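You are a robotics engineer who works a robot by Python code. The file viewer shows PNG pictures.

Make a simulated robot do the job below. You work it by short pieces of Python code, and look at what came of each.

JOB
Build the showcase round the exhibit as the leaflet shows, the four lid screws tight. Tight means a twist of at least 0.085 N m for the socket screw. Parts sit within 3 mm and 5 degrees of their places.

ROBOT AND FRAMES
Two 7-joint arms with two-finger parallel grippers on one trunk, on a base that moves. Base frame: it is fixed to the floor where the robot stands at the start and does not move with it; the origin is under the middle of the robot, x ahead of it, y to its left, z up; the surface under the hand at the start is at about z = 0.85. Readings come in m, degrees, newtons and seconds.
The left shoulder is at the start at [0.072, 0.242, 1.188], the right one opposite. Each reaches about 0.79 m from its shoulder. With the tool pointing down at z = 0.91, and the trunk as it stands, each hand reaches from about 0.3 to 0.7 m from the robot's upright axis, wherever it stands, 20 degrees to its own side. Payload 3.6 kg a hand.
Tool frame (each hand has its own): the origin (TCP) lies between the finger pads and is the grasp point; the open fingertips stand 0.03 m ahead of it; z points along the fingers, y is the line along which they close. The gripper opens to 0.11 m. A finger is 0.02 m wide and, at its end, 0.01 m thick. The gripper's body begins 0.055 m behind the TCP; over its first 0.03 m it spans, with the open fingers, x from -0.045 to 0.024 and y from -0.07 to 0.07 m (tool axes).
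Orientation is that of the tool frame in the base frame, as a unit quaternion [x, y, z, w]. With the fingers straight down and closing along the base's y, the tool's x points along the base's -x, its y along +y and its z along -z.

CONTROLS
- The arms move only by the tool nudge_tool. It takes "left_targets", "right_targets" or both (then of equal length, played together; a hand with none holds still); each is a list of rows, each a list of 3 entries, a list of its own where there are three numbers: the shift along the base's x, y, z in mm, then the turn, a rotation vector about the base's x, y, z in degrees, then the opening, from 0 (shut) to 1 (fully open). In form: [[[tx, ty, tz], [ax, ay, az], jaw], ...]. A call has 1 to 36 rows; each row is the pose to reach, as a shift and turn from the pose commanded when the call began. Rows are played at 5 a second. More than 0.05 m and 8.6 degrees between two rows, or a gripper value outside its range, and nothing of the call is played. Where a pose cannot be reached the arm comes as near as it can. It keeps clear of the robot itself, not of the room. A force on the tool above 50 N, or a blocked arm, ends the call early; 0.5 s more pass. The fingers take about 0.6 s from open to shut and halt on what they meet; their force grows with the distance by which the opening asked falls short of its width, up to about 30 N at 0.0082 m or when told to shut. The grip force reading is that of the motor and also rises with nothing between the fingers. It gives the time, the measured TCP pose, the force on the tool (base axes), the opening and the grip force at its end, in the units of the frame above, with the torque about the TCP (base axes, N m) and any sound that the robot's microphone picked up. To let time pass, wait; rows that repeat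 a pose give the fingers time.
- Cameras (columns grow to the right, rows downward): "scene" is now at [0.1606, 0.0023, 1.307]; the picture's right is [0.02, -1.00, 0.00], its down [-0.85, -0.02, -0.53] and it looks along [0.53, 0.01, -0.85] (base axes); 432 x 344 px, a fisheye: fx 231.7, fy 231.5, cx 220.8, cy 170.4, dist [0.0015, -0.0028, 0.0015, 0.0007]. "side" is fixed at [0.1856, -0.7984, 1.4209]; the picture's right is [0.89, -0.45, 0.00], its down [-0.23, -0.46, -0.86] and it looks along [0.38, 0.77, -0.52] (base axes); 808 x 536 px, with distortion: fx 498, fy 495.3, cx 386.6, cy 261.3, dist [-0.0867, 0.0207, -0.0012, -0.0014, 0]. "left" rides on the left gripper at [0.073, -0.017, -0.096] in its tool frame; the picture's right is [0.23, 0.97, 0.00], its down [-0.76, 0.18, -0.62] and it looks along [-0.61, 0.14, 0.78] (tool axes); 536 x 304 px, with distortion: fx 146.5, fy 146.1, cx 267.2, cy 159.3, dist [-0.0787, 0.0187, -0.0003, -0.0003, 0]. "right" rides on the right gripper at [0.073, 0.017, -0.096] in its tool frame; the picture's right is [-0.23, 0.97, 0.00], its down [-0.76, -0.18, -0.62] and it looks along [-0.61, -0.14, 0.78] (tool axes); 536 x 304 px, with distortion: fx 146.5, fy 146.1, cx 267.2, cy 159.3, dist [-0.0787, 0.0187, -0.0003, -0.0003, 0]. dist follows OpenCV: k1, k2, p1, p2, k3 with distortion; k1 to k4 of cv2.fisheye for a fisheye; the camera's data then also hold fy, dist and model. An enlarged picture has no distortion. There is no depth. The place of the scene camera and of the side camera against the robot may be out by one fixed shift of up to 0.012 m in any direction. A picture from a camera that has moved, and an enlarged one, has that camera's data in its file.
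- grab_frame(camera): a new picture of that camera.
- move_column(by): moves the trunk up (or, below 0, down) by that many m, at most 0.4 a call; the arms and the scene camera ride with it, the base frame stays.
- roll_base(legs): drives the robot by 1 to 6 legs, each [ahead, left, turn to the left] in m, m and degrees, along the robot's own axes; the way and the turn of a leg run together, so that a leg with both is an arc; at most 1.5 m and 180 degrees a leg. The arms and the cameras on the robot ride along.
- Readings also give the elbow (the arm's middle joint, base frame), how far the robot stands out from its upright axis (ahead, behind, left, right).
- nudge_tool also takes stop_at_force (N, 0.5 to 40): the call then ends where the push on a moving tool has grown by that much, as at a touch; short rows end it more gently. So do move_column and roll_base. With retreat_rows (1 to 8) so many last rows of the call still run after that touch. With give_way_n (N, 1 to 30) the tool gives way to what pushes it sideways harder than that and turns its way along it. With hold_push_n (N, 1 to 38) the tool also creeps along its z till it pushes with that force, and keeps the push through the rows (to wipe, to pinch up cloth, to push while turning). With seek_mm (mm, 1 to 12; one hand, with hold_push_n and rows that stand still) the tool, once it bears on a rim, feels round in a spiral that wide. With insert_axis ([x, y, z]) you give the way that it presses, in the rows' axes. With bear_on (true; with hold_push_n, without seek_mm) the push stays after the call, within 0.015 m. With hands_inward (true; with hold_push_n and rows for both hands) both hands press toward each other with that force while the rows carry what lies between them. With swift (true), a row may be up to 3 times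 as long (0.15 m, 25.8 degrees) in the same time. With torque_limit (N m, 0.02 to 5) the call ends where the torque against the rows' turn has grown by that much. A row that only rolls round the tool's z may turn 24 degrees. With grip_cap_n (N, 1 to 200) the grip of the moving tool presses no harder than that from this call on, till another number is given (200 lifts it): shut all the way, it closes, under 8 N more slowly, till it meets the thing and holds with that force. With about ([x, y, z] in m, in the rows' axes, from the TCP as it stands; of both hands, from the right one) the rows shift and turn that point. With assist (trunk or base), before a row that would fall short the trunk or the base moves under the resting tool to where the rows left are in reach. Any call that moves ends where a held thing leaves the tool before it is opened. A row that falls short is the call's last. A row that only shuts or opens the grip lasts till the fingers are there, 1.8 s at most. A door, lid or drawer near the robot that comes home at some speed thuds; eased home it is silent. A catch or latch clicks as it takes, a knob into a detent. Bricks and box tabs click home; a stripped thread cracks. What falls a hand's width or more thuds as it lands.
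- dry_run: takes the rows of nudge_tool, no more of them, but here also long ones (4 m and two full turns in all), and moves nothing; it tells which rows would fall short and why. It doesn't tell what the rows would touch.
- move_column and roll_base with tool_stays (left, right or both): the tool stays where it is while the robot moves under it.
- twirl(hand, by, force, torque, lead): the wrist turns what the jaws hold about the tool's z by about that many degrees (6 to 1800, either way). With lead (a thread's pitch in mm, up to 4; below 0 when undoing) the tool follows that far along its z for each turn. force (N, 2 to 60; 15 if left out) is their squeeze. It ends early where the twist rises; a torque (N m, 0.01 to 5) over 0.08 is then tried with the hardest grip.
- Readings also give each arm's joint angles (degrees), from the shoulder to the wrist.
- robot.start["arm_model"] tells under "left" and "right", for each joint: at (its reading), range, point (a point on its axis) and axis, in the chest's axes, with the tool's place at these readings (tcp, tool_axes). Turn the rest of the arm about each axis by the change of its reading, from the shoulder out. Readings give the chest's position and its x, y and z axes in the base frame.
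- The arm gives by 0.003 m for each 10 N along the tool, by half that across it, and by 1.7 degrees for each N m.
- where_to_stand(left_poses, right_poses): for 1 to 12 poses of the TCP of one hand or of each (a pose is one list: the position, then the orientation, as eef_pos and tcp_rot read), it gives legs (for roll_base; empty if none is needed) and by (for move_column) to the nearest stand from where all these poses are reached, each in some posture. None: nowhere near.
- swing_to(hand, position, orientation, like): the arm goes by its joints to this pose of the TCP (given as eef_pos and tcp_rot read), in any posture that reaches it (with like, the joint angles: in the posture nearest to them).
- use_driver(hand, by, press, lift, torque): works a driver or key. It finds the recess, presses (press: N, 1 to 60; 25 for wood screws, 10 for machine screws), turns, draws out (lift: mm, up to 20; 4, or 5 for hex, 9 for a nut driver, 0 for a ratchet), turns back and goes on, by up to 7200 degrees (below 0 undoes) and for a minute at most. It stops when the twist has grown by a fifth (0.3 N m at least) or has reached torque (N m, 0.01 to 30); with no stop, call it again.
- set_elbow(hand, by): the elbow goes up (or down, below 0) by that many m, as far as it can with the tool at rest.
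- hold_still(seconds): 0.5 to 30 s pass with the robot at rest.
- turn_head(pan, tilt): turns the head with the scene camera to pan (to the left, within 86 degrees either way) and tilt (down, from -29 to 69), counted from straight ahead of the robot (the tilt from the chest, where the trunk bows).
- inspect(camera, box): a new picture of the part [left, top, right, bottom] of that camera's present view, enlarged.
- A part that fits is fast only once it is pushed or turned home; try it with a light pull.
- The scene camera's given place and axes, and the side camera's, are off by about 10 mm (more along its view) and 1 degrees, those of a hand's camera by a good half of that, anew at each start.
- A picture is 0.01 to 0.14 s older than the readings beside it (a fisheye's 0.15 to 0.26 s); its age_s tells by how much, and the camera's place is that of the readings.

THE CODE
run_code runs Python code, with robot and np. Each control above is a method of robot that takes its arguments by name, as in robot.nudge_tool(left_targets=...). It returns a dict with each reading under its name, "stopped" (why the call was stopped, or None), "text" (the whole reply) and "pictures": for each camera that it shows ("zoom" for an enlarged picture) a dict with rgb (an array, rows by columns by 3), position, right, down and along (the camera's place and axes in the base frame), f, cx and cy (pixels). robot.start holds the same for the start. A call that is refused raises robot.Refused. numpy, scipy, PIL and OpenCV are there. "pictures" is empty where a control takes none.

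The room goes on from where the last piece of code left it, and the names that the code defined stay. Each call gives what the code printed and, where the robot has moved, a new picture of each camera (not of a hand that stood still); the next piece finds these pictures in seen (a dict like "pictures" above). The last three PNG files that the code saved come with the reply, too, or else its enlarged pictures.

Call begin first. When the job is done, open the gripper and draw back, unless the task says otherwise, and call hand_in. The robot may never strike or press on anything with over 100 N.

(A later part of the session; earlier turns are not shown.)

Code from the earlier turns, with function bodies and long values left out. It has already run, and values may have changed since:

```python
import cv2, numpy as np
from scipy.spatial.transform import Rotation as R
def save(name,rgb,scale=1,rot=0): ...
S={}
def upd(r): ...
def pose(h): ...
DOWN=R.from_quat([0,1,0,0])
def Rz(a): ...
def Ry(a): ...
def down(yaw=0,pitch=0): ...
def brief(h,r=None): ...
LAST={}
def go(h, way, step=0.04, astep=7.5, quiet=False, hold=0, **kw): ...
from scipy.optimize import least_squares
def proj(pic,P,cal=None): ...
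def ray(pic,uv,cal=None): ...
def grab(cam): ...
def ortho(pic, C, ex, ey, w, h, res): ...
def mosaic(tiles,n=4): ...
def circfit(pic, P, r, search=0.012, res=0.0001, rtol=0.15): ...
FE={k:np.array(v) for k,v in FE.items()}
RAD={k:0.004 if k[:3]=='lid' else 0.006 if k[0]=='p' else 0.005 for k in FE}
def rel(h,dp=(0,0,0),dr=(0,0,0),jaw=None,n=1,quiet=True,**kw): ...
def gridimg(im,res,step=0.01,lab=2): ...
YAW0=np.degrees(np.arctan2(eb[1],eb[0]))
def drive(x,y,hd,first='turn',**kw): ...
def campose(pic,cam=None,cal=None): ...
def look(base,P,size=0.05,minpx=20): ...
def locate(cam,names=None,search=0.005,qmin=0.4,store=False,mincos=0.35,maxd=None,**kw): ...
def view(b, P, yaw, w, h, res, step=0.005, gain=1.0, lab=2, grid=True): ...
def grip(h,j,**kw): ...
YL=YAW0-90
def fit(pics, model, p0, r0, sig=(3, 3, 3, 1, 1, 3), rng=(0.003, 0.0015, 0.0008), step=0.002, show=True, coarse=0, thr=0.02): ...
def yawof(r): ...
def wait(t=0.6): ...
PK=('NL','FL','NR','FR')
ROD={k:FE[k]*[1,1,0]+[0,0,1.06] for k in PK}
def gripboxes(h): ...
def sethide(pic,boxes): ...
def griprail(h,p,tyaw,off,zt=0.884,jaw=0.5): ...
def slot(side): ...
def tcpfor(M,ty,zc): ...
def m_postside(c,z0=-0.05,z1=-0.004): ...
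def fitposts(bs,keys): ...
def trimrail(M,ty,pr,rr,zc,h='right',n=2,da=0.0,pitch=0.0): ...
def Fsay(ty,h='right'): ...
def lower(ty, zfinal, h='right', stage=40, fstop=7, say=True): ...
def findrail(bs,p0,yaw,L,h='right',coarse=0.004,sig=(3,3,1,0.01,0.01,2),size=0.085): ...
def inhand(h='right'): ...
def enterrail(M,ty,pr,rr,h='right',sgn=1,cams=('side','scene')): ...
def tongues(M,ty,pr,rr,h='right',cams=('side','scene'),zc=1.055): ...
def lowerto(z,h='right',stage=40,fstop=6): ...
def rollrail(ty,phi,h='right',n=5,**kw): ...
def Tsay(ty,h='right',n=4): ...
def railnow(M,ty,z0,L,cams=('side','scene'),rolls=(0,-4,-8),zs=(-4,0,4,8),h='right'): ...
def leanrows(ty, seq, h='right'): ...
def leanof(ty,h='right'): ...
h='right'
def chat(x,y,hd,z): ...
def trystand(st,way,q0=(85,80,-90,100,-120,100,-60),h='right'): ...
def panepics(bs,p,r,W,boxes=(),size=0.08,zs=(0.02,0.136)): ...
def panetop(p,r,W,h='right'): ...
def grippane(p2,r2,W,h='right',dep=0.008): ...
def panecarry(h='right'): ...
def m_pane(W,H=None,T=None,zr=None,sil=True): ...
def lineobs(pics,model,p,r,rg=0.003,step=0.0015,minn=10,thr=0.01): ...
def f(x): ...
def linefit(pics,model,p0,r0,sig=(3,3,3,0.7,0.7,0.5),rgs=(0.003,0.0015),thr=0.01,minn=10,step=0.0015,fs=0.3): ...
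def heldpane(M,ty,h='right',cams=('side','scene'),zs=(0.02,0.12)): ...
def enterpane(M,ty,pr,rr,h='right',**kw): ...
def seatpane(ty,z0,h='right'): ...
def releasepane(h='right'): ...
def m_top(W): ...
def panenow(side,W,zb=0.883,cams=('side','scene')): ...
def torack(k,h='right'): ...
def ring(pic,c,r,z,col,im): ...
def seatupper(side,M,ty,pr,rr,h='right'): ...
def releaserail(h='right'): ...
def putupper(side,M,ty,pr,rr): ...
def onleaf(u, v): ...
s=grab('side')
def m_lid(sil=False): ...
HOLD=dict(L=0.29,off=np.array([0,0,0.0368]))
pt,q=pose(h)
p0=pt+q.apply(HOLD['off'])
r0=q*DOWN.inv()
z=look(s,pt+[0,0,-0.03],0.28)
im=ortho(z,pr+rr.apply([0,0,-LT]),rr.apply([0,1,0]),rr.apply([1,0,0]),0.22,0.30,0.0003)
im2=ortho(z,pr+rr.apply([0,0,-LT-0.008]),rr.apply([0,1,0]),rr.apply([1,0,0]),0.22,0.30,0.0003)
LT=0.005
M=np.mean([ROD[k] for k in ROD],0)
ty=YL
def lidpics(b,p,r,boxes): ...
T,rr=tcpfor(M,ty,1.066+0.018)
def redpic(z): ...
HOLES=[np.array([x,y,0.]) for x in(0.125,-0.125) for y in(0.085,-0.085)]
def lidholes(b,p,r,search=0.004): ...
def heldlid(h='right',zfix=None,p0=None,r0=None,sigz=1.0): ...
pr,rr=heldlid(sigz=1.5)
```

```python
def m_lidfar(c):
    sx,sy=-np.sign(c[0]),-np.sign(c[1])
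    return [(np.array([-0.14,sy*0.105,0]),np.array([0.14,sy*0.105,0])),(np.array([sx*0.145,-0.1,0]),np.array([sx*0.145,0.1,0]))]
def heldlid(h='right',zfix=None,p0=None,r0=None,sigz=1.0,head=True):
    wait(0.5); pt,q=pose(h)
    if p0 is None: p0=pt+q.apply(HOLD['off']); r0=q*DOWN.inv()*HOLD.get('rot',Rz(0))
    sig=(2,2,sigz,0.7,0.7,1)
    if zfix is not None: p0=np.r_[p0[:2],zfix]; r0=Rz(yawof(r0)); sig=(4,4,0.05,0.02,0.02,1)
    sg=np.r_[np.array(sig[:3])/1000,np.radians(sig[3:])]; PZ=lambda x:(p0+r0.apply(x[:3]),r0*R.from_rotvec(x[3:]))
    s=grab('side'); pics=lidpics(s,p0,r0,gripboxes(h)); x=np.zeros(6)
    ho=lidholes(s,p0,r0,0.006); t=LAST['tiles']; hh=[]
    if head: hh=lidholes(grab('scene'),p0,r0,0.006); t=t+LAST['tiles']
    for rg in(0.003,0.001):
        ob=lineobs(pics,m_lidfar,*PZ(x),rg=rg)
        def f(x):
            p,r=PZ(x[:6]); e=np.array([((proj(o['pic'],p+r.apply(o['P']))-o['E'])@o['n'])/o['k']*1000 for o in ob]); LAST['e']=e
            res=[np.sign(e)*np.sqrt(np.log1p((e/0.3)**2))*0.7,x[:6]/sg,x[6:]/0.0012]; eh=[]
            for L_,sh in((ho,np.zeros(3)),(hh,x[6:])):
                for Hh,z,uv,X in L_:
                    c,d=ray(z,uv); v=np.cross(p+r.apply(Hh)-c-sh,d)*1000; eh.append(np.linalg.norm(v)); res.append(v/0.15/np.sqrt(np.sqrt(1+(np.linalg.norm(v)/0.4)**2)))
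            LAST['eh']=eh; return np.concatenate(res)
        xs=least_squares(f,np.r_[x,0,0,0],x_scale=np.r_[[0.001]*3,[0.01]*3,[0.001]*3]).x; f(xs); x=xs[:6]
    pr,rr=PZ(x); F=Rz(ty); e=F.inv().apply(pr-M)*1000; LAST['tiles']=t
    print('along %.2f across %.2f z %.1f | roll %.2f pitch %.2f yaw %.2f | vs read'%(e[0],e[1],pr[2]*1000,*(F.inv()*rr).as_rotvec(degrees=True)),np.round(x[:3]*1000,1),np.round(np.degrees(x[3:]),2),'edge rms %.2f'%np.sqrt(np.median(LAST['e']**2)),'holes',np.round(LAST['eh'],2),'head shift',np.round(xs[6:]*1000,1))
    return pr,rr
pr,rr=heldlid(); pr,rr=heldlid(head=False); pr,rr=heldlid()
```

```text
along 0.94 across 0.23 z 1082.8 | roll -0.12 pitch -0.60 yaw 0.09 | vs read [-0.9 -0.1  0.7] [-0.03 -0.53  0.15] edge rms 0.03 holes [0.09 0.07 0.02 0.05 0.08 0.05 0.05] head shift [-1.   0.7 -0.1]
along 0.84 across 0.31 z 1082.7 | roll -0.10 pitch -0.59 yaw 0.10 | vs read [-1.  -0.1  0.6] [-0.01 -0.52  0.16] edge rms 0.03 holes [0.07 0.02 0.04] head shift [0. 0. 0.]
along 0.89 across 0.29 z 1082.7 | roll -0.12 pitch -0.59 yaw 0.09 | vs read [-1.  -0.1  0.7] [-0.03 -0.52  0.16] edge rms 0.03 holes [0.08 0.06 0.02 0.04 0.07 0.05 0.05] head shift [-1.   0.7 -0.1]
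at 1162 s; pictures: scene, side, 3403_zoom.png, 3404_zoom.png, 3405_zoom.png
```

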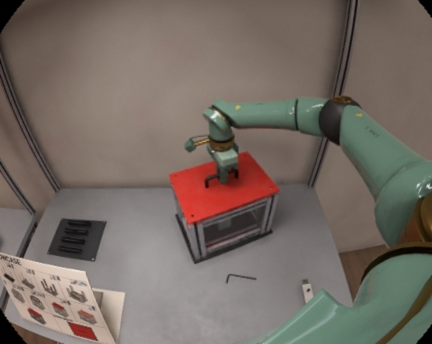

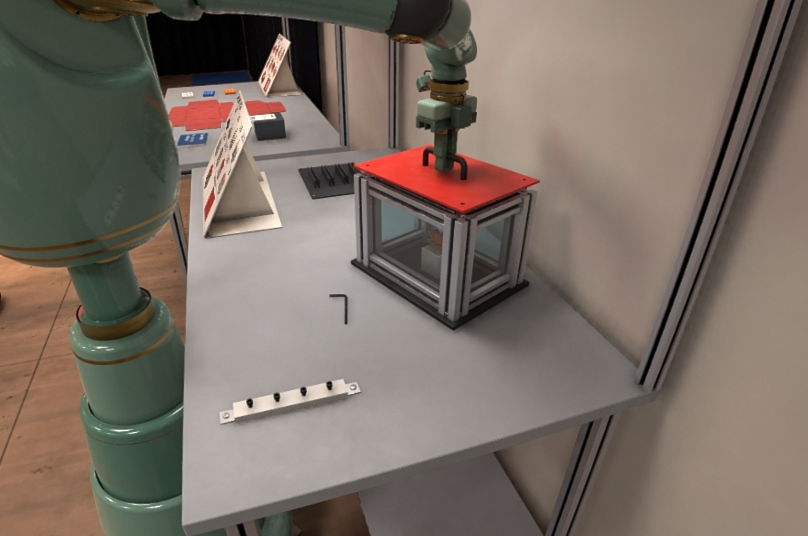

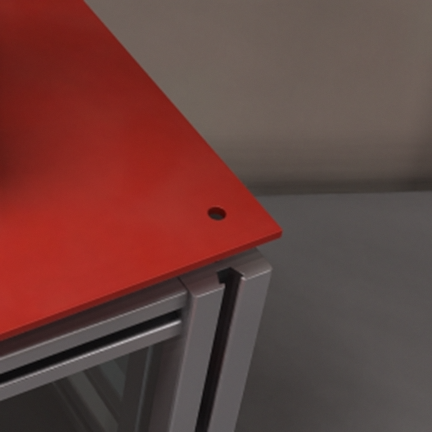

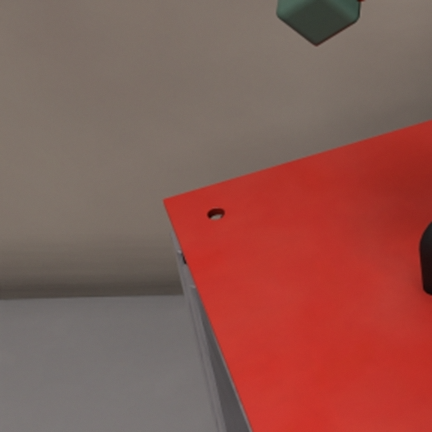

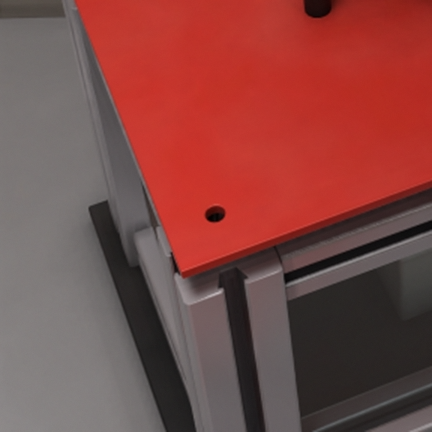

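```python
HOLD['rot']=Ry(-0.5); HOLD['off']=HOLD['off']+DOWN.apply([-0.001,0,0.0006])
trimrail(M,ty,pr,rr,1.0765); pr,rr=heldlid()
e=Rz(ty).inv().apply(pr-M)[:2]
if np.abs(e).max()>0.0007: trimrail(M,ty,pr,rr,1.0755); pr,rr=heldlid()
rel(h,(0,0,(1.0678-pr[2])*1000),n=8,stop_at_force=4); print(S['stopped']); Fsay(ty); pr,rr=heldlid()
```

```text
along 0.30 across -0.39 z 1077.1 | roll 0.04 pitch -0.15 yaw 0.12 | vs read [ 1.4  0.4 -0.9] [-0.09 -0.04  0.19] edge rms 0.03 holes [0.05 0.04 0.01 0.07 0.06 0.06 0.02] head shift [-1.3  0.3 -0.2]
None
F along/across/up [-0.04 -0.1  -5.04] T [-0.03 -0.    0.  ]
along 0.33 across 0.90 z 1067.4 | roll 0.21 pitch 0.28 yaw 0.09 | vs read [ 0.6  0.5 -0.6] [0.04 0.06 0.15] edge rms 0.03 holes [0.02 0.02 0.05 0.04 0.14 0.07 0.05 0.07] head shift [-0.9  0.5 -0.4]
at 1166 s; pictures: scene, right, side, 3437_zoom.png, 3438_zoom.png, 3439_zoom.png
```

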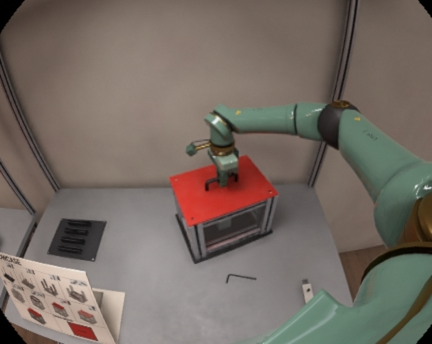

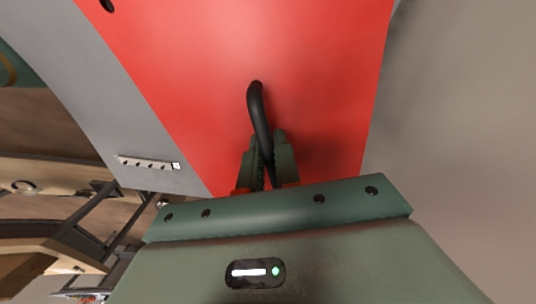

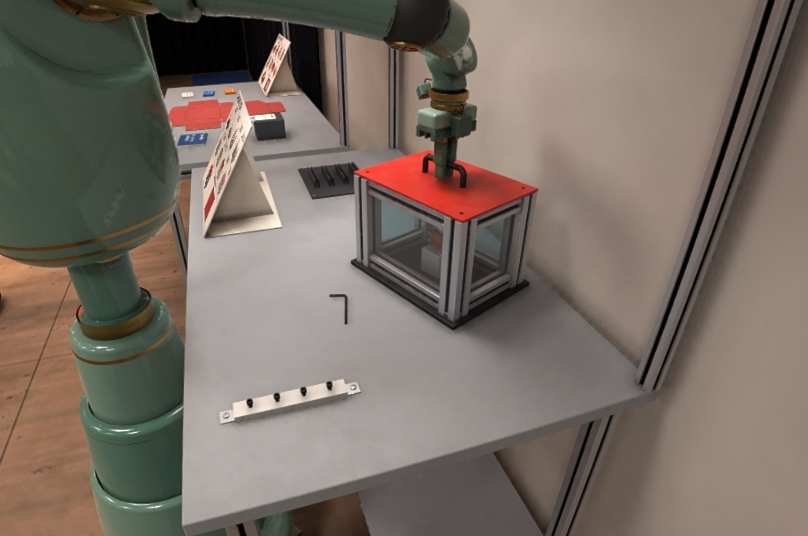

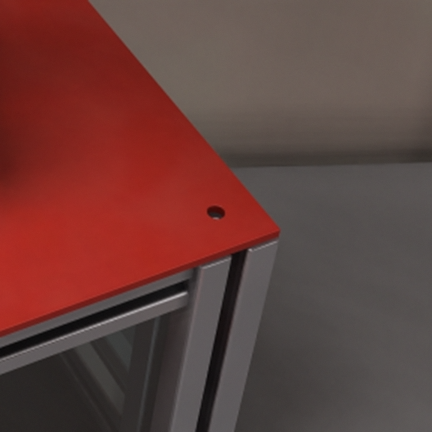

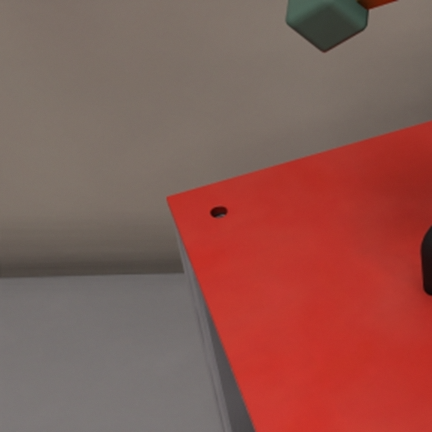

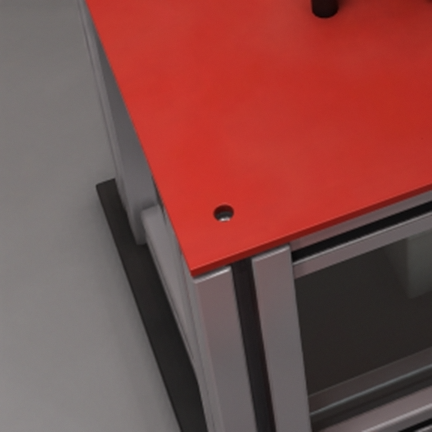

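```python
F=Rz(ty)
rel(h,F.apply([-0.3,-0.8,0])+[0,0,-2.4],F.apply([-0.2,-0.25,-0.05]),n=4); Fsay(ty); pr,rr=heldlid()
```

```text
F along/across/up [ 0.1  -0.02 -4.69] T [-0.03  0.03 -0.01]
along 0.20 across -0.84 z 1066.0 | roll -0.00 pitch -0.08 yaw 0.14 | vs read [ 1.2  0.3 -0.8] [0.12 0.08 0.21] edge rms 0.05 holes [0.02 0.   0.03 0.06 0.05 0.05 0.03] head shift [-1.   0.5 -0.3]
at 1168 s; pictures: scene, side, 3455_zoom.png, 3456_zoom.png, 3457_zoom.png
```

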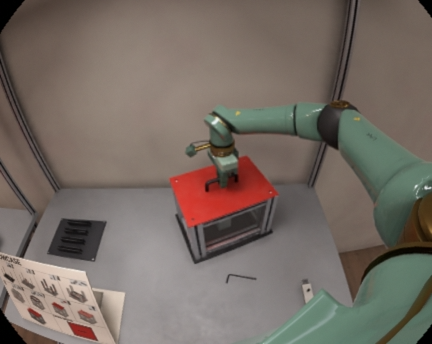

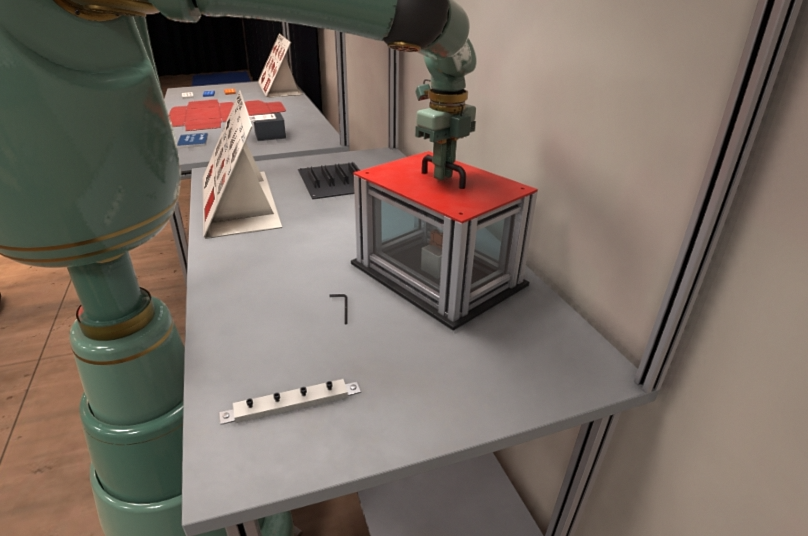

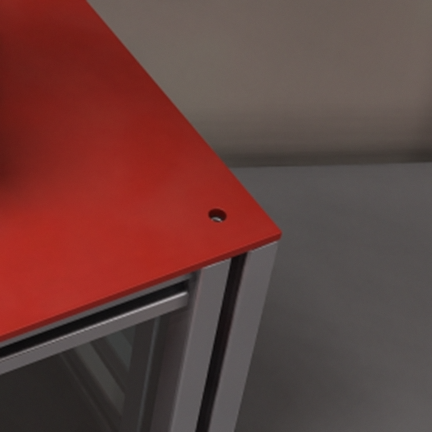

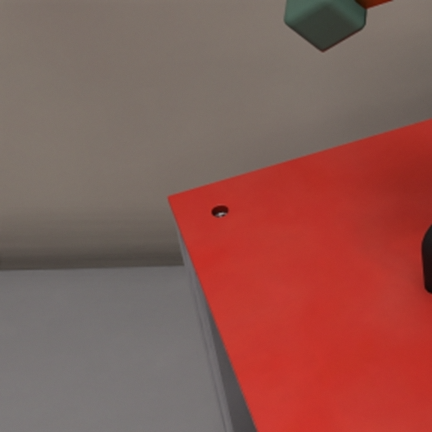

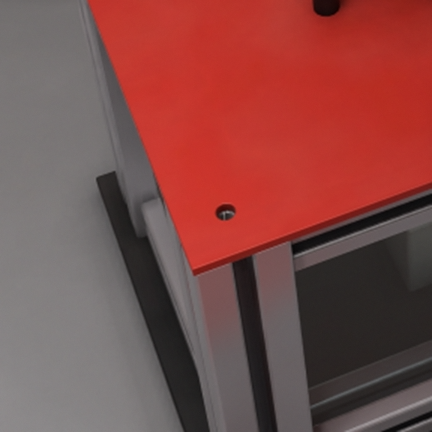

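```python
def holeerr(pr,rr): return max(np.linalg.norm((pr+rr.apply(Hh)-M-F.apply(Hh))[:2])*1000 for Hh in HOLES)
for i in range(8):
    if holeerr(pr,rr)<0.55 and pr[2]<1.0665: break
    e=(M-pr)*1000; yw=ty-yawof(rr)
    rel(h,[e[0]*0.8,e[1]*0.8,(1.0657-pr[2])*1000],[0,0,yw if abs(yw)>0.12 else 0],n=2); Fsay(ty); pr,rr=heldlid(); print('  worst hole',round(holeerr(pr,rr),2))
```

```text
F along/across/up [ 0.54 -0.16 -2.4 ] T [-0.03  0.1   0.03]
along 0.09 across -0.17 z 1065.8 | roll 0.01 pitch -0.00 yaw 0.15 | vs read [-0.2  0.3 -0.7] [ 0.12 -0.    0.21] edge rms 0.04 holes [0.02 0.04 0.03 0.06 0.07 0.04 0.04] head shift [-1.1  0.6 -0.2]
  worst hole 0.58
F along/across/up [ 0.26 -0.51 -4.34] T [-0.02 -0.06  0.  ]
along 0.11 across 0.44 z 1065.8 | roll -0.01 pitch 0.01 yaw -0.26 | vs read [-0.3  0.4 -0.7] [0.02 0.1  0.13] edge rms 0.03 holes [0.05 0.05 0.1  0.07 0.12 0.07 0.04 0.07] head shift [-0.9  0.5 -0.4]
  worst hole 1.11
F along/across/up [ 0.91 -0.27 -1.58] T [-0.04  0.07  0.08]
along -0.21 across 0.13 z 1065.8 | roll -0.01 pitch -0.00 yaw -0.28 | vs read [-0.3  0.4 -0.7] [0.02 0.08 0.2 ] edge rms 0.04 holes [0.03 0.04 0.08 0.06 0.06 0.02 0.05 0.02] head shift [-1.   0.5 -0.4]
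  worst hole 0.96
F along/across/up [-0.76  0.6  -1.6 ] T [ 0.06  0.02 -0.05]
along -0.02 across -0.43 z 1065.7 | roll -0.01 pitch 0.01 yaw -0.00 | vs read [-0.3  0.5 -0.8] [0.09 0.01 0.06] edge rms 0.05 holes [0.06 0.01 0.11 0.09 0.03 0.04 0.02] head shift [-1.   0.7 -0.3]
  worst hole 0.43
at 1176 s; pictures: scene, side, 3524_zoom.png, 3525_zoom.png, 3526_zoom.png
```

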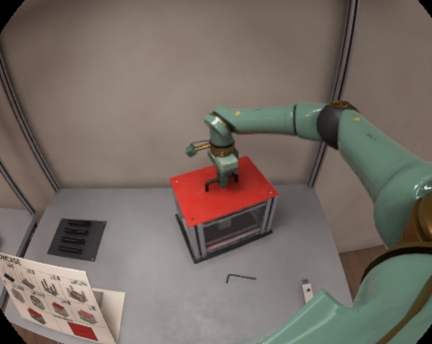

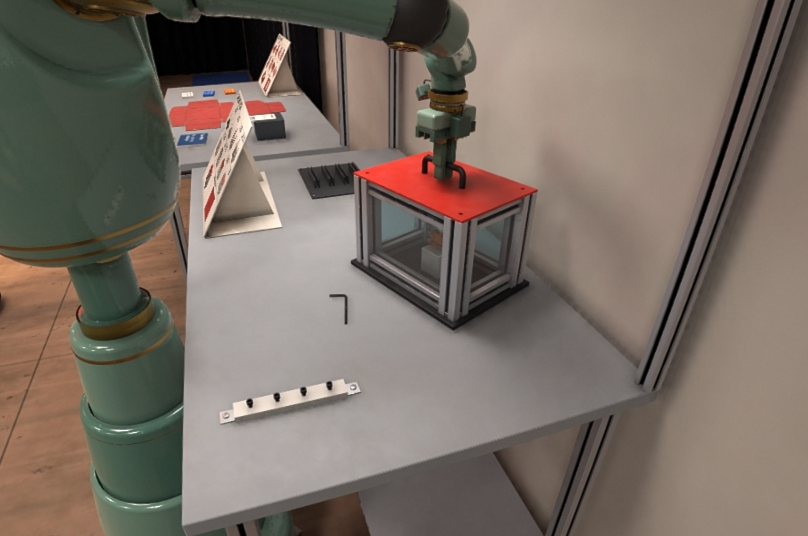

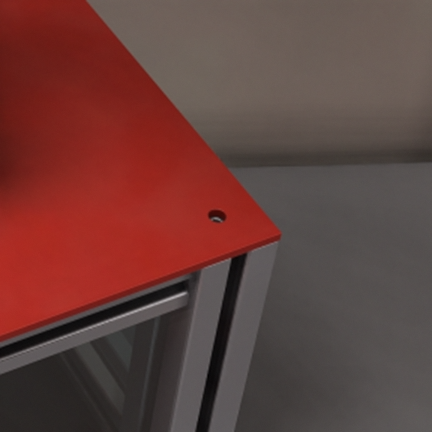

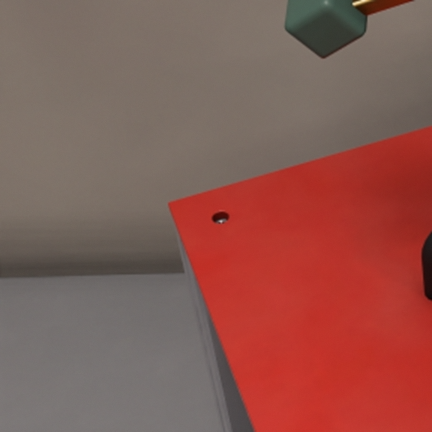

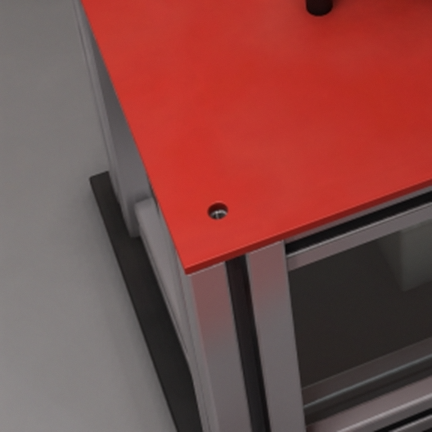

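```python
grip(h,0.3); wait(0.5); rel(h,(0,0,60),n=5,stop_at_force=5)
pr,rr=heldlid(p0=pr,r0=rr); LID=(pr,rr)
for k in list(FE):
    if k[0] in 'lt': FE.pop(k) if k[0]=='l' else None
FT={k:FE.pop(k) for k in list(FE)}
def postboxes(g=0.0205): return [(FT['t'+k]-[0,0,0.1],Rz(YAW0),[g,g,0.1]) for k in PK]
for k in PK:
    Hh=min(HOLES,key=lambda x:np.linalg.norm(pr+rr.apply(x)-ROD[k])); FE['h'+k]=pr+rr.apply(Hh); FE['h'+k][2]=1.0658; RAD['h'+k]=0.004
print({k:np.round((FE['h'+k]-ROD[k])*1000,2) for k in PK})
CAMT=np.array([0.073,0.017,-0.096])
def camover(P,dist,yaw,tilt=25):
    rr=Rz(yaw)*Ry(-tilt)*DOWN
    return np.array(P)+[0,0,dist]-rr.apply(CAMT),rr
for k in PK:
    p_,r_=camover(FE['h'+k],0.17,-76.3); print(k,np.round(p_,3),np.round(r_.apply([0,0,1]),2),np.round(r_.apply([-0.61,-0.14,0.78]),2))
```

```text
right p [ 0.6831 -0.0336  1.1025] z [-0.004  0.008 -1.   ] yaw -76.4 F [-0.2, 0.0, -0.3] T [0.02, 0.01, 0.02] op 0.0338 gf 0.0 stop None
along 0.17 across -0.71 z 1065.8 | roll -0.01 pitch 0.00 yaw 0.01 | vs read [ 0.2 -0.3  0.1] [ 0.   -0.01  0.01] edge rms 0.04 holes [0.02 0.03 0.02 0.11 0.09 0.05 0.03] head shift [-1.   0.5 -0.4]
{'NL': array([-0.66, -0.37,  5.8 ]), 'FL': array([-0.66, -0.34,  5.8 ]), 'NR': array([-0.65, -0.32,  5.8 ]), 'FR': array([-0.65, -0.29,  5.8 ])}
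NL [ 0.58 -0.04  1.18] [ 0.1  -0.41 -0.91] [ 0.07 -0.89 -0.45]
FL [0.745 0.001 1.18 ] [ 0.1  -0.41 -0.91] [ 0.07 -0.89 -0.45]
NR [ 0.639 -0.283  1.18 ] [ 0.1  -0.41 -0.91] [ 0.07 -0.89 -0.45]
FR [ 0.804 -0.242  1.18 ] [ 0.1  -0.41 -0.91] [ 0.07 -0.89 -0.45]
at 1180 s; pictures: scene, right, side, 3543_zoom.png, 3544_zoom.png, 3545_zoom.png
```

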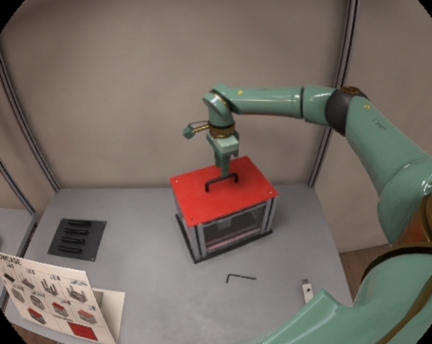

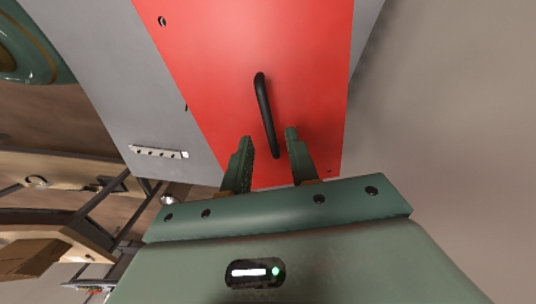

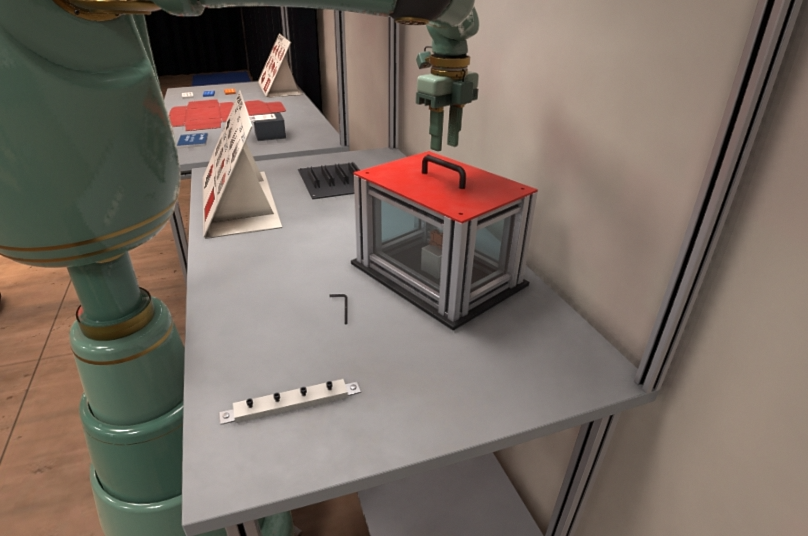

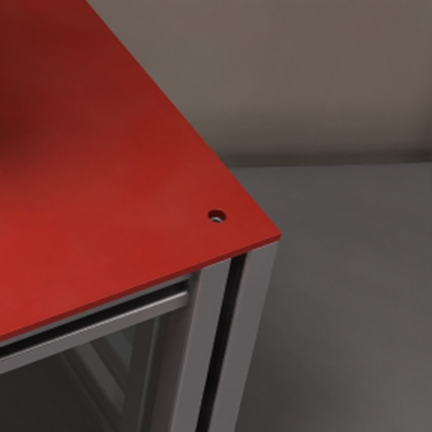

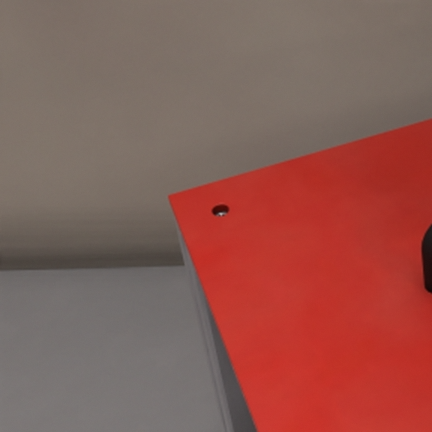

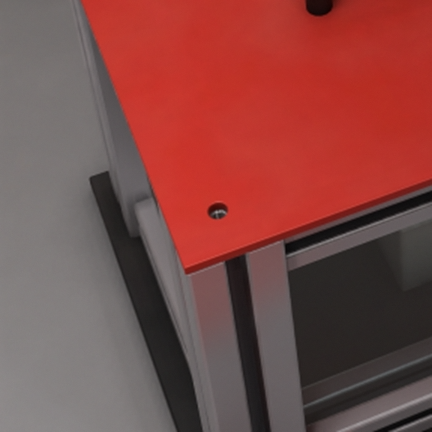

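```python
def downhole(k,yaw=-76.3,dist=0.17):
    p_,r_=camover(FE['h'+k],dist,yaw,-20); pt,q=pose(h)
    go(h,[((pt[0],pt[1],max(pt[2],1.165)),None),(np.r_[p_[:2],max(p_[2],1.165)],r_),(p_,r_)],step=0.03,quiet=True); wait(0.5)
    b=grab('right'); z=look(b,FE['h'+k],0.025); X,rad,qq,im=circfit(z,FE['h'+k],0.004,0.005)
    c=campose(z)[0]; d=X-c; X2=c+d*(1.0598-c[2])/d[2]   # where the line of sight through the hole's middle meets the rod top
    print(k,'cam off vertical mm',np.round((c-X)[:2]*1000,1),'hole read vs world',np.round((X-FE['h'+k])*1000,1),'parallax',np.round((X2-X)[:2]*1000,2))
    im=np.clip(ortho(z,X,[0,-1,0],[1,0,0],0.012,0.012,0.000025)*1.3,0,255).astype(np.uint8); return gridimg(im,0.000025,0.001,1)
t=[downhole('NR'),downhole('NL')]; print(S['right_joint angles'])
save('z',mosaic(t,2))
```

```text
NR cam off vertical mm [-1.8 -0.1] hole read vs world [-0.5  0.1  0. ] parallax [0.06 0.  ]
NL cam off vertical mm [-1.3 -1.1] hole read vs world [ 1.2 -0.5  0. ] parallax [0.04 0.04]
[73.9, 57.0, -92.7, 102.0, -109.9, 68.8, -54.7]
at 1187 s; pictures: scene, right, side, z.png
```

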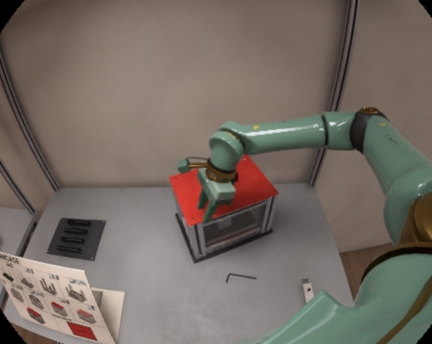

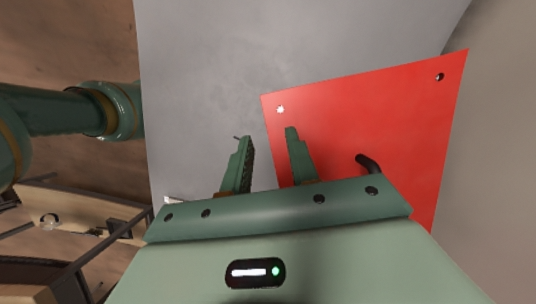

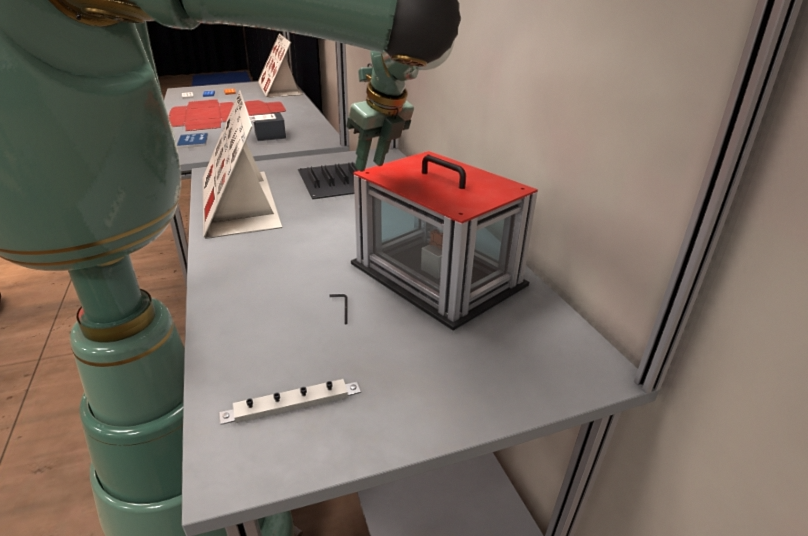

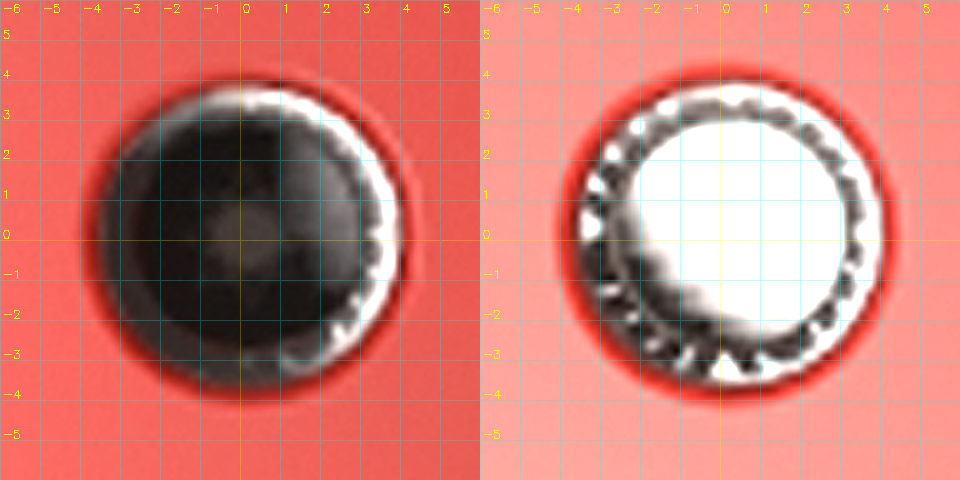

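```python
pt,q=pose(h)
go(h,[((pt[0],pt[1],1.17),None),((0.56,-0.12,1.17),down(-98.5),0.22)],step=0.03,quiet=True)
drive(-0.10,0.0,10,first='move')
upd(robot.move_column(by=1.37-S['chest position'][2])); upd(robot.turn_head(pan=-38,tilt=50)); brief(h); print(S['right_joint angles'])
SCR=[np.array([x,y,0.8725]) for x,y in((0.3545,-0.2546),(0.3149,-0.249),(0.2755,-0.2428),(0.2363,-0.237))]
go(h,[(SCR[0]+[0,0,0.15],down(-98.5)),(SCR[0]+[0,0,0.06],down(-98.5))],step=0.03); print(S['right_joint angles']); wait(0.5)
s=grab('side'); b=grab('scene'); bh=grab('right')
def elev(b,P,w,hh,res,gain=1.0,step=0.001,lab=2):
    # picture on the upright plane through P that faces the camera
    d=np.array(P)-campose(b)[0]; d[2]=0; d/=np.linalg.norm(d); ex=np.array([d[1],-d[0],0])
    im=np.clip(ortho(look(b,P,max(w,hh)*1.3),P,ex,[0,0,1],w,hh,res)*float(gain),0,255).astype(np.uint8); return gridimg(im,res,step,lab)
save('z',mosaic([elev(s,P-[0,0,0.005],0.02,0.036,0.00006,1.6) for P in SCR],4))
save('z2',mosaic([view(bh,P,0,0.02,0.02,0.00005,step=0.001,gain=1.8) for P in SCR[:3]],3))
```

```text
base [-0.1011, 0.0017, 9.9] None
right p [ 0.3244 -0.3033  1.1028] z [ 0.  0. -1.] yaw -114.2 F [1.0, -0.4, -0.3] T [0.01, 0.02, 0.0] op 0.0243 gf 0.0 stop None
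[66.1, 75.2, -74.9, 116.2, -131.4, 101.1, -46.4]
right p [ 0.3558 -0.2545  0.9331] z [-0.001  0.004 -1.   ] yaw -98.6 F [0.6, 0.2, 0.5] T [-0.01, 0.02, -0.02] op 0.0243 gf 0.0 stop None
[52.1, 55.0, -80.9, 92.8, -137.3, 80.0, -53.6]
at 1197 s; pictures: scene, right, left, side, z.png, z2.png
```

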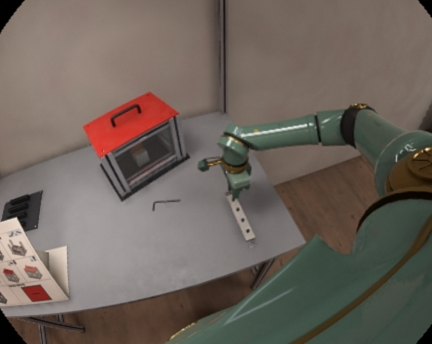

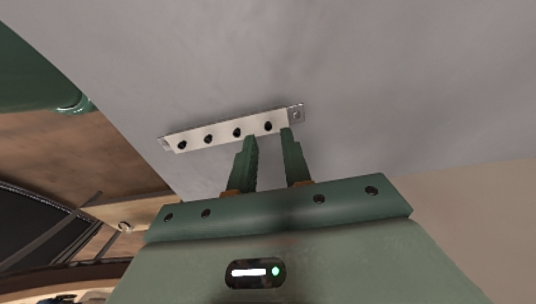

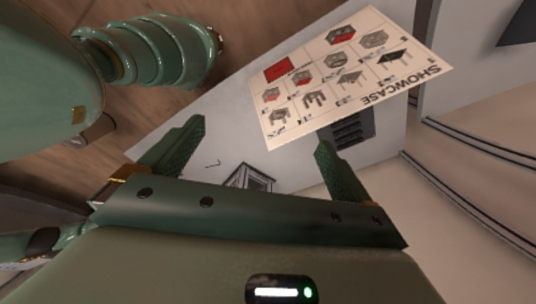

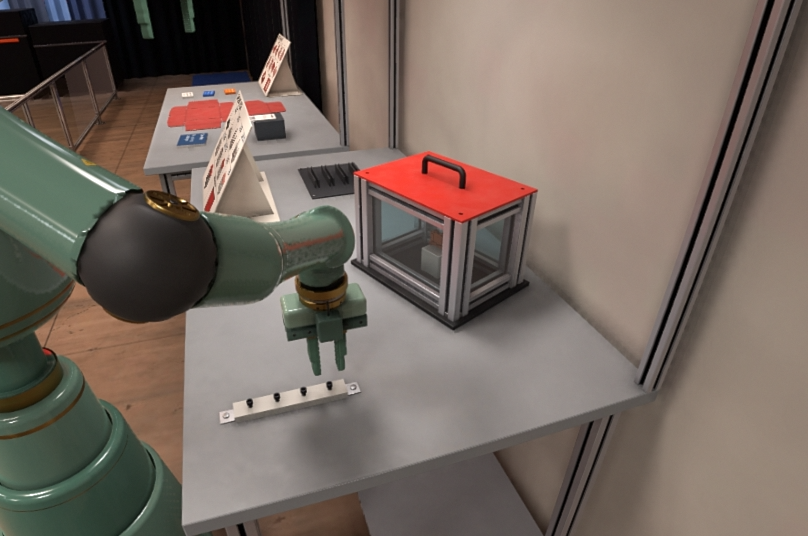

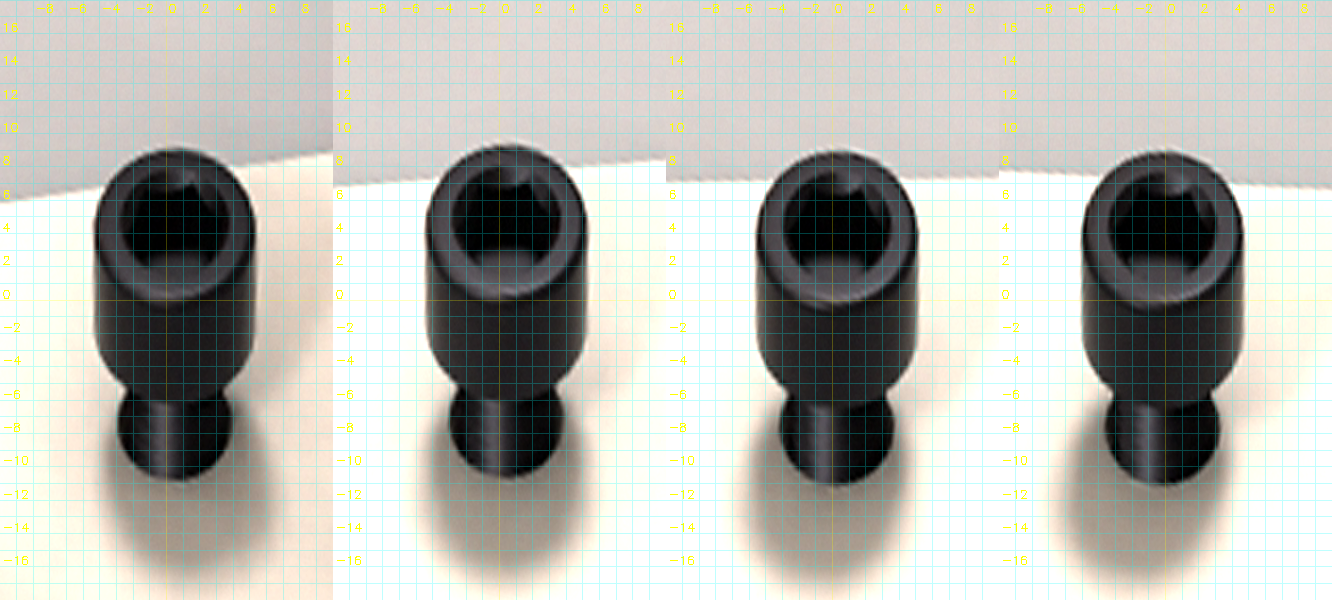

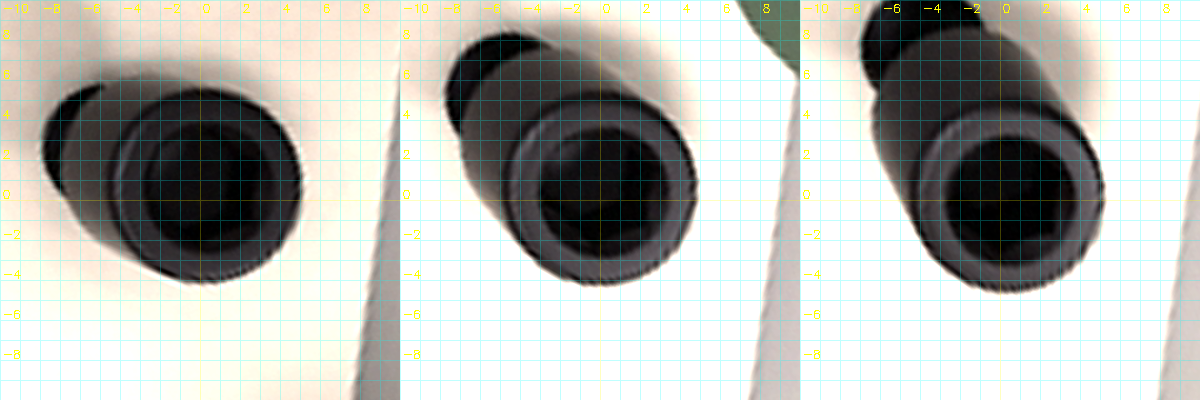

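```python
HR=0.00495; SR=0.003; SL=0.016
def cylsil(c,r,z0,z1,top=True,bot=True,ch=0.0005,sides=True,n=10):
    # outline of an upright cylinder seen from c (above it)
    D=np.hypot(c[0],c[1]); a0=np.arctan2(c[1],c[0]); da=np.arccos(min(r/D,0.99)); segs=[]
    P=lambda a,rr,z:np.array([rr*np.cos(a),rr*np.sin(a),z])
    if sides:
        for s in(1,-1):
            for _ in range(2): segs.append((P(a0+s*da,r,z0+0.0005),P(a0+s*da,r,z1-0.0006)))
    el=np.arctan2(c[2]-z1,D); rc,zc=(r,-ch) if el>np.pi/4 else (r-ch,0)
    if top:
        A=np.linspace(a0+da+0.2,a0+2*np.pi-da-0.2,n+1); segs+=[(P(A[i],r-ch*0.3,z1-ch*0.3),P(A[i+1],r-ch*0.3,z1-ch*0.3)) for i in range(n)]
    if bot:
        A=np.linspace(a0-da+0.2,a0+da-0.2,n+1); segs+=[(P(A[i],r-ch*0.3,z0+ch*0.3),P(A[i+1],r-ch*0.3,z0+ch*0.3)) for i in range(n)]
    return segs
def m_head(c): 
    segs=cylsil(c,HR,-0.006,0); d=c[:2]/np.linalg.norm(c[:2]); out=[]
    for A,B in segs:
        Mi=(A+B)/2
        if Mi[2]<-0.0055 and abs(d[0]*Mi[1]-d[1]*Mi[0])<0.0037: continue
        out.append((A,B))
    return out
def fithead(bs,P,sig=(2,2,1,0.001,0.001,0.001),boxes=(),coarse=0.002,size=0.03):
    pics=[sethide(look(b,P-[0,0,0.003],size),list(boxes)) for b in bs]
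    p,r=fit(pics,m_head,P,Rz(0),sig=sig,rng=(0.0008,0.0005,0.0004),step=0.0004,coarse=coarse,thr=0.03); return p
b=locate('scene',qmin=0.45,sr=0.003,sp=0.002,mincos=0.3); t=[]
for i,P in enumerate(SCR):
    p=fithead([s,b],P,boxes=gripboxes(h)); q1=LAST['fitq']; t+=LAST['ims']; p2=fithead([bh],p,sig=(2,2,0.001,0.001,0.001,0.001),boxes=gripboxes(h)); t+=LAST['ims']
    print(np.round(p*1000,2),q1,'hand',np.round((p2-p)*1000,2),LAST['fitq'])
save('m',mosaic([cv2.resize(i,(400,280)) for i in t],3))
```

```text
scene view shift [-2.82  0.55  0.29] turn [0.01 0.07 0.02] ['hNL 0.13', 'hFL 0.09', 'hNR 0.11', 'hFR 0.11']
[ 354.92 -254.91  872.14] [1.0] hand [ 0.16 -0.23 -0.  ] [0.87]
[ 315.17 -249.68  872.78] [1.0, 0.56] hand [0.35 0.56 0.  ] [0.96]
[ 275.59 -243.87  872.82] [1.0, 0.59] hand [ 0.2   0.67 -0.  ] [0.87]
[ 235.99 -238.05  872.82] [1.0, 0.62] hand [ 0.09  0.71 -0.  ] [1.0]
at 1197 s; pictures: m.png
```

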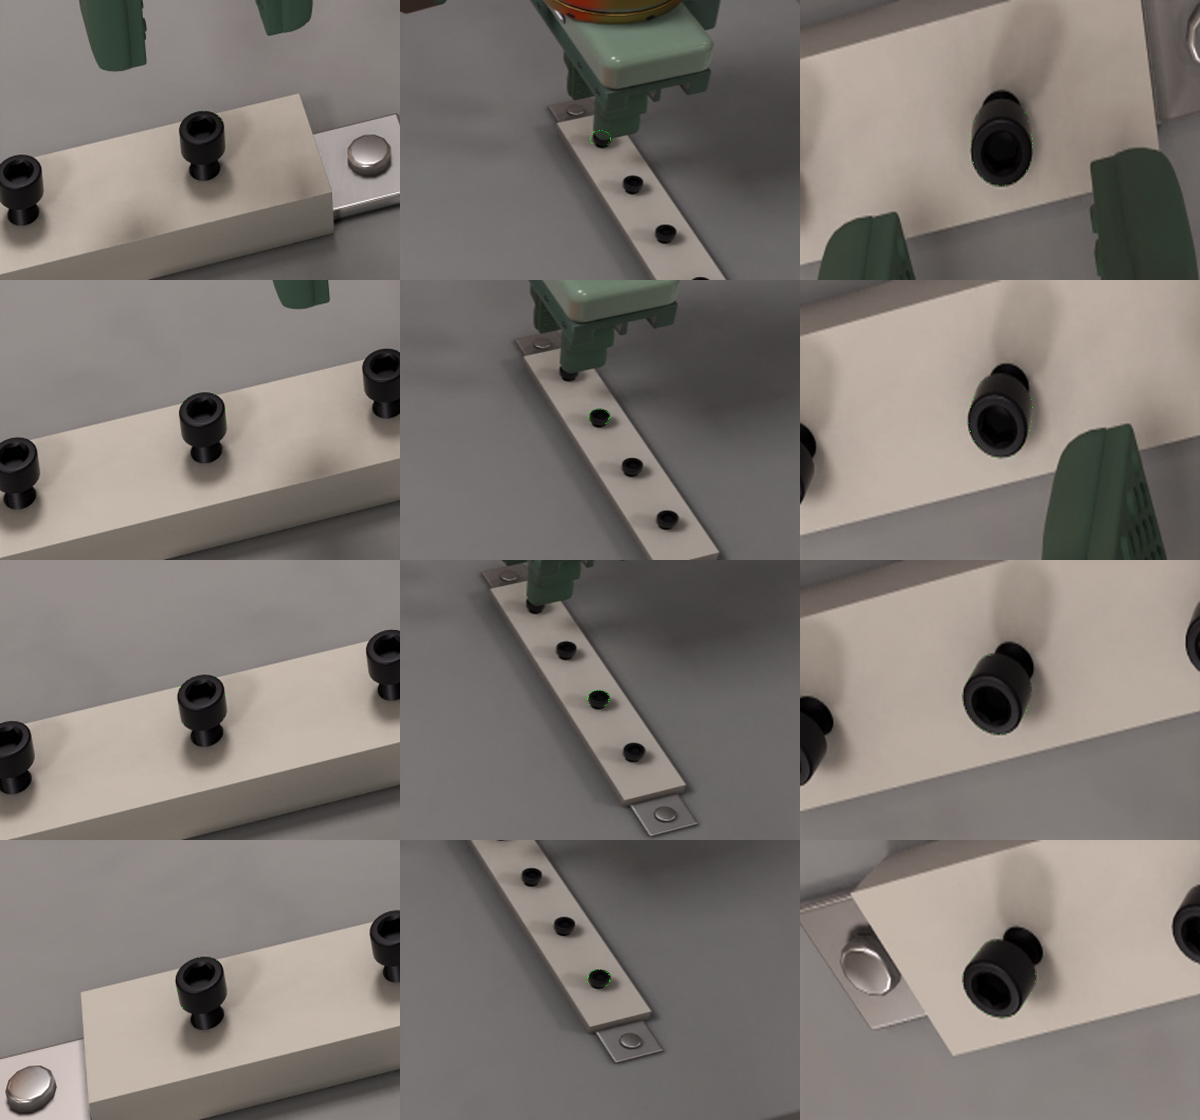

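```python
SCR=[np.array([x,y,0.8725]) for x,y in((0.3549,-0.2553),(0.3152,-0.2495),(0.2756,-0.2437),(0.2360,-0.2379))]
def headintool(P,h='right',coarse=0.003):
    wait(0.5); bh=grab(h); p=fithead([bh],np.array(P),sig=(3,3,0.001,0.001,0.001,0.001),boxes=gripboxes(h),coarse=coarse)
    pt,q=pose(h); e=q.inv().apply(p-pt)*1000; print('head in tool',np.round(e,2),LAST['fitq'],'read vs world',np.round((p-P)*1000,1)); return p,e
def pickscrew(P,yaw=-98.5,h='right'):
    rr=down(yaw); go(h,[(P+[0,0,0.05],rr,0.17),(P+[0,0,0.034],rr)],step=0.02,quiet=True); p,e=headintool(P)
    for i in range(3):
        pt,q=pose(h); dr=(rr*q.inv()).as_rotvec(degrees=True); dr=dr*(np.linalg.norm(dr)>0.3)
        ab=q.apply([0,0,0.025]); d=(p-pt-ab)*1000-(R.from_rotvec(dr,degrees=True).apply(ab)-ab)*1000
        if i and abs(e[0])<0.4 and abs(e[1])<0.7 and abs(e[2]-25)<0.9: break
        rel(h,d,dr,n=3); p,e=headintool(p,coarse=0.0015)
    im=LAST['ims'][0]; s=grab('side'); save('z',mosaic([cv2.resize(im,(700,400)),cv2.resize(look(s,P,0.04)['rgb'],(600,400))],2))
    return p,e
p,e=pickscrew(SCR[0])
```

```text
head in tool [-0.15 -0.65 33.2 ] [0.87] read vs world [-0.6  0.5 -0. ]
head in tool [ 0.02  1.4  25.01] [1.0] read vs world [ 0.6 -0.7 -0. ]
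head in tool [-0.99  0.29 25.  ] [0.91] read vs world [-0.4  0.3 -0. ]
head in tool [ 1.04 -1.32 26.5 ] [0.81] read vs world [-1.  -1.2 -0. ]
at 1203 s; pictures: scene, right, side, z.png
```

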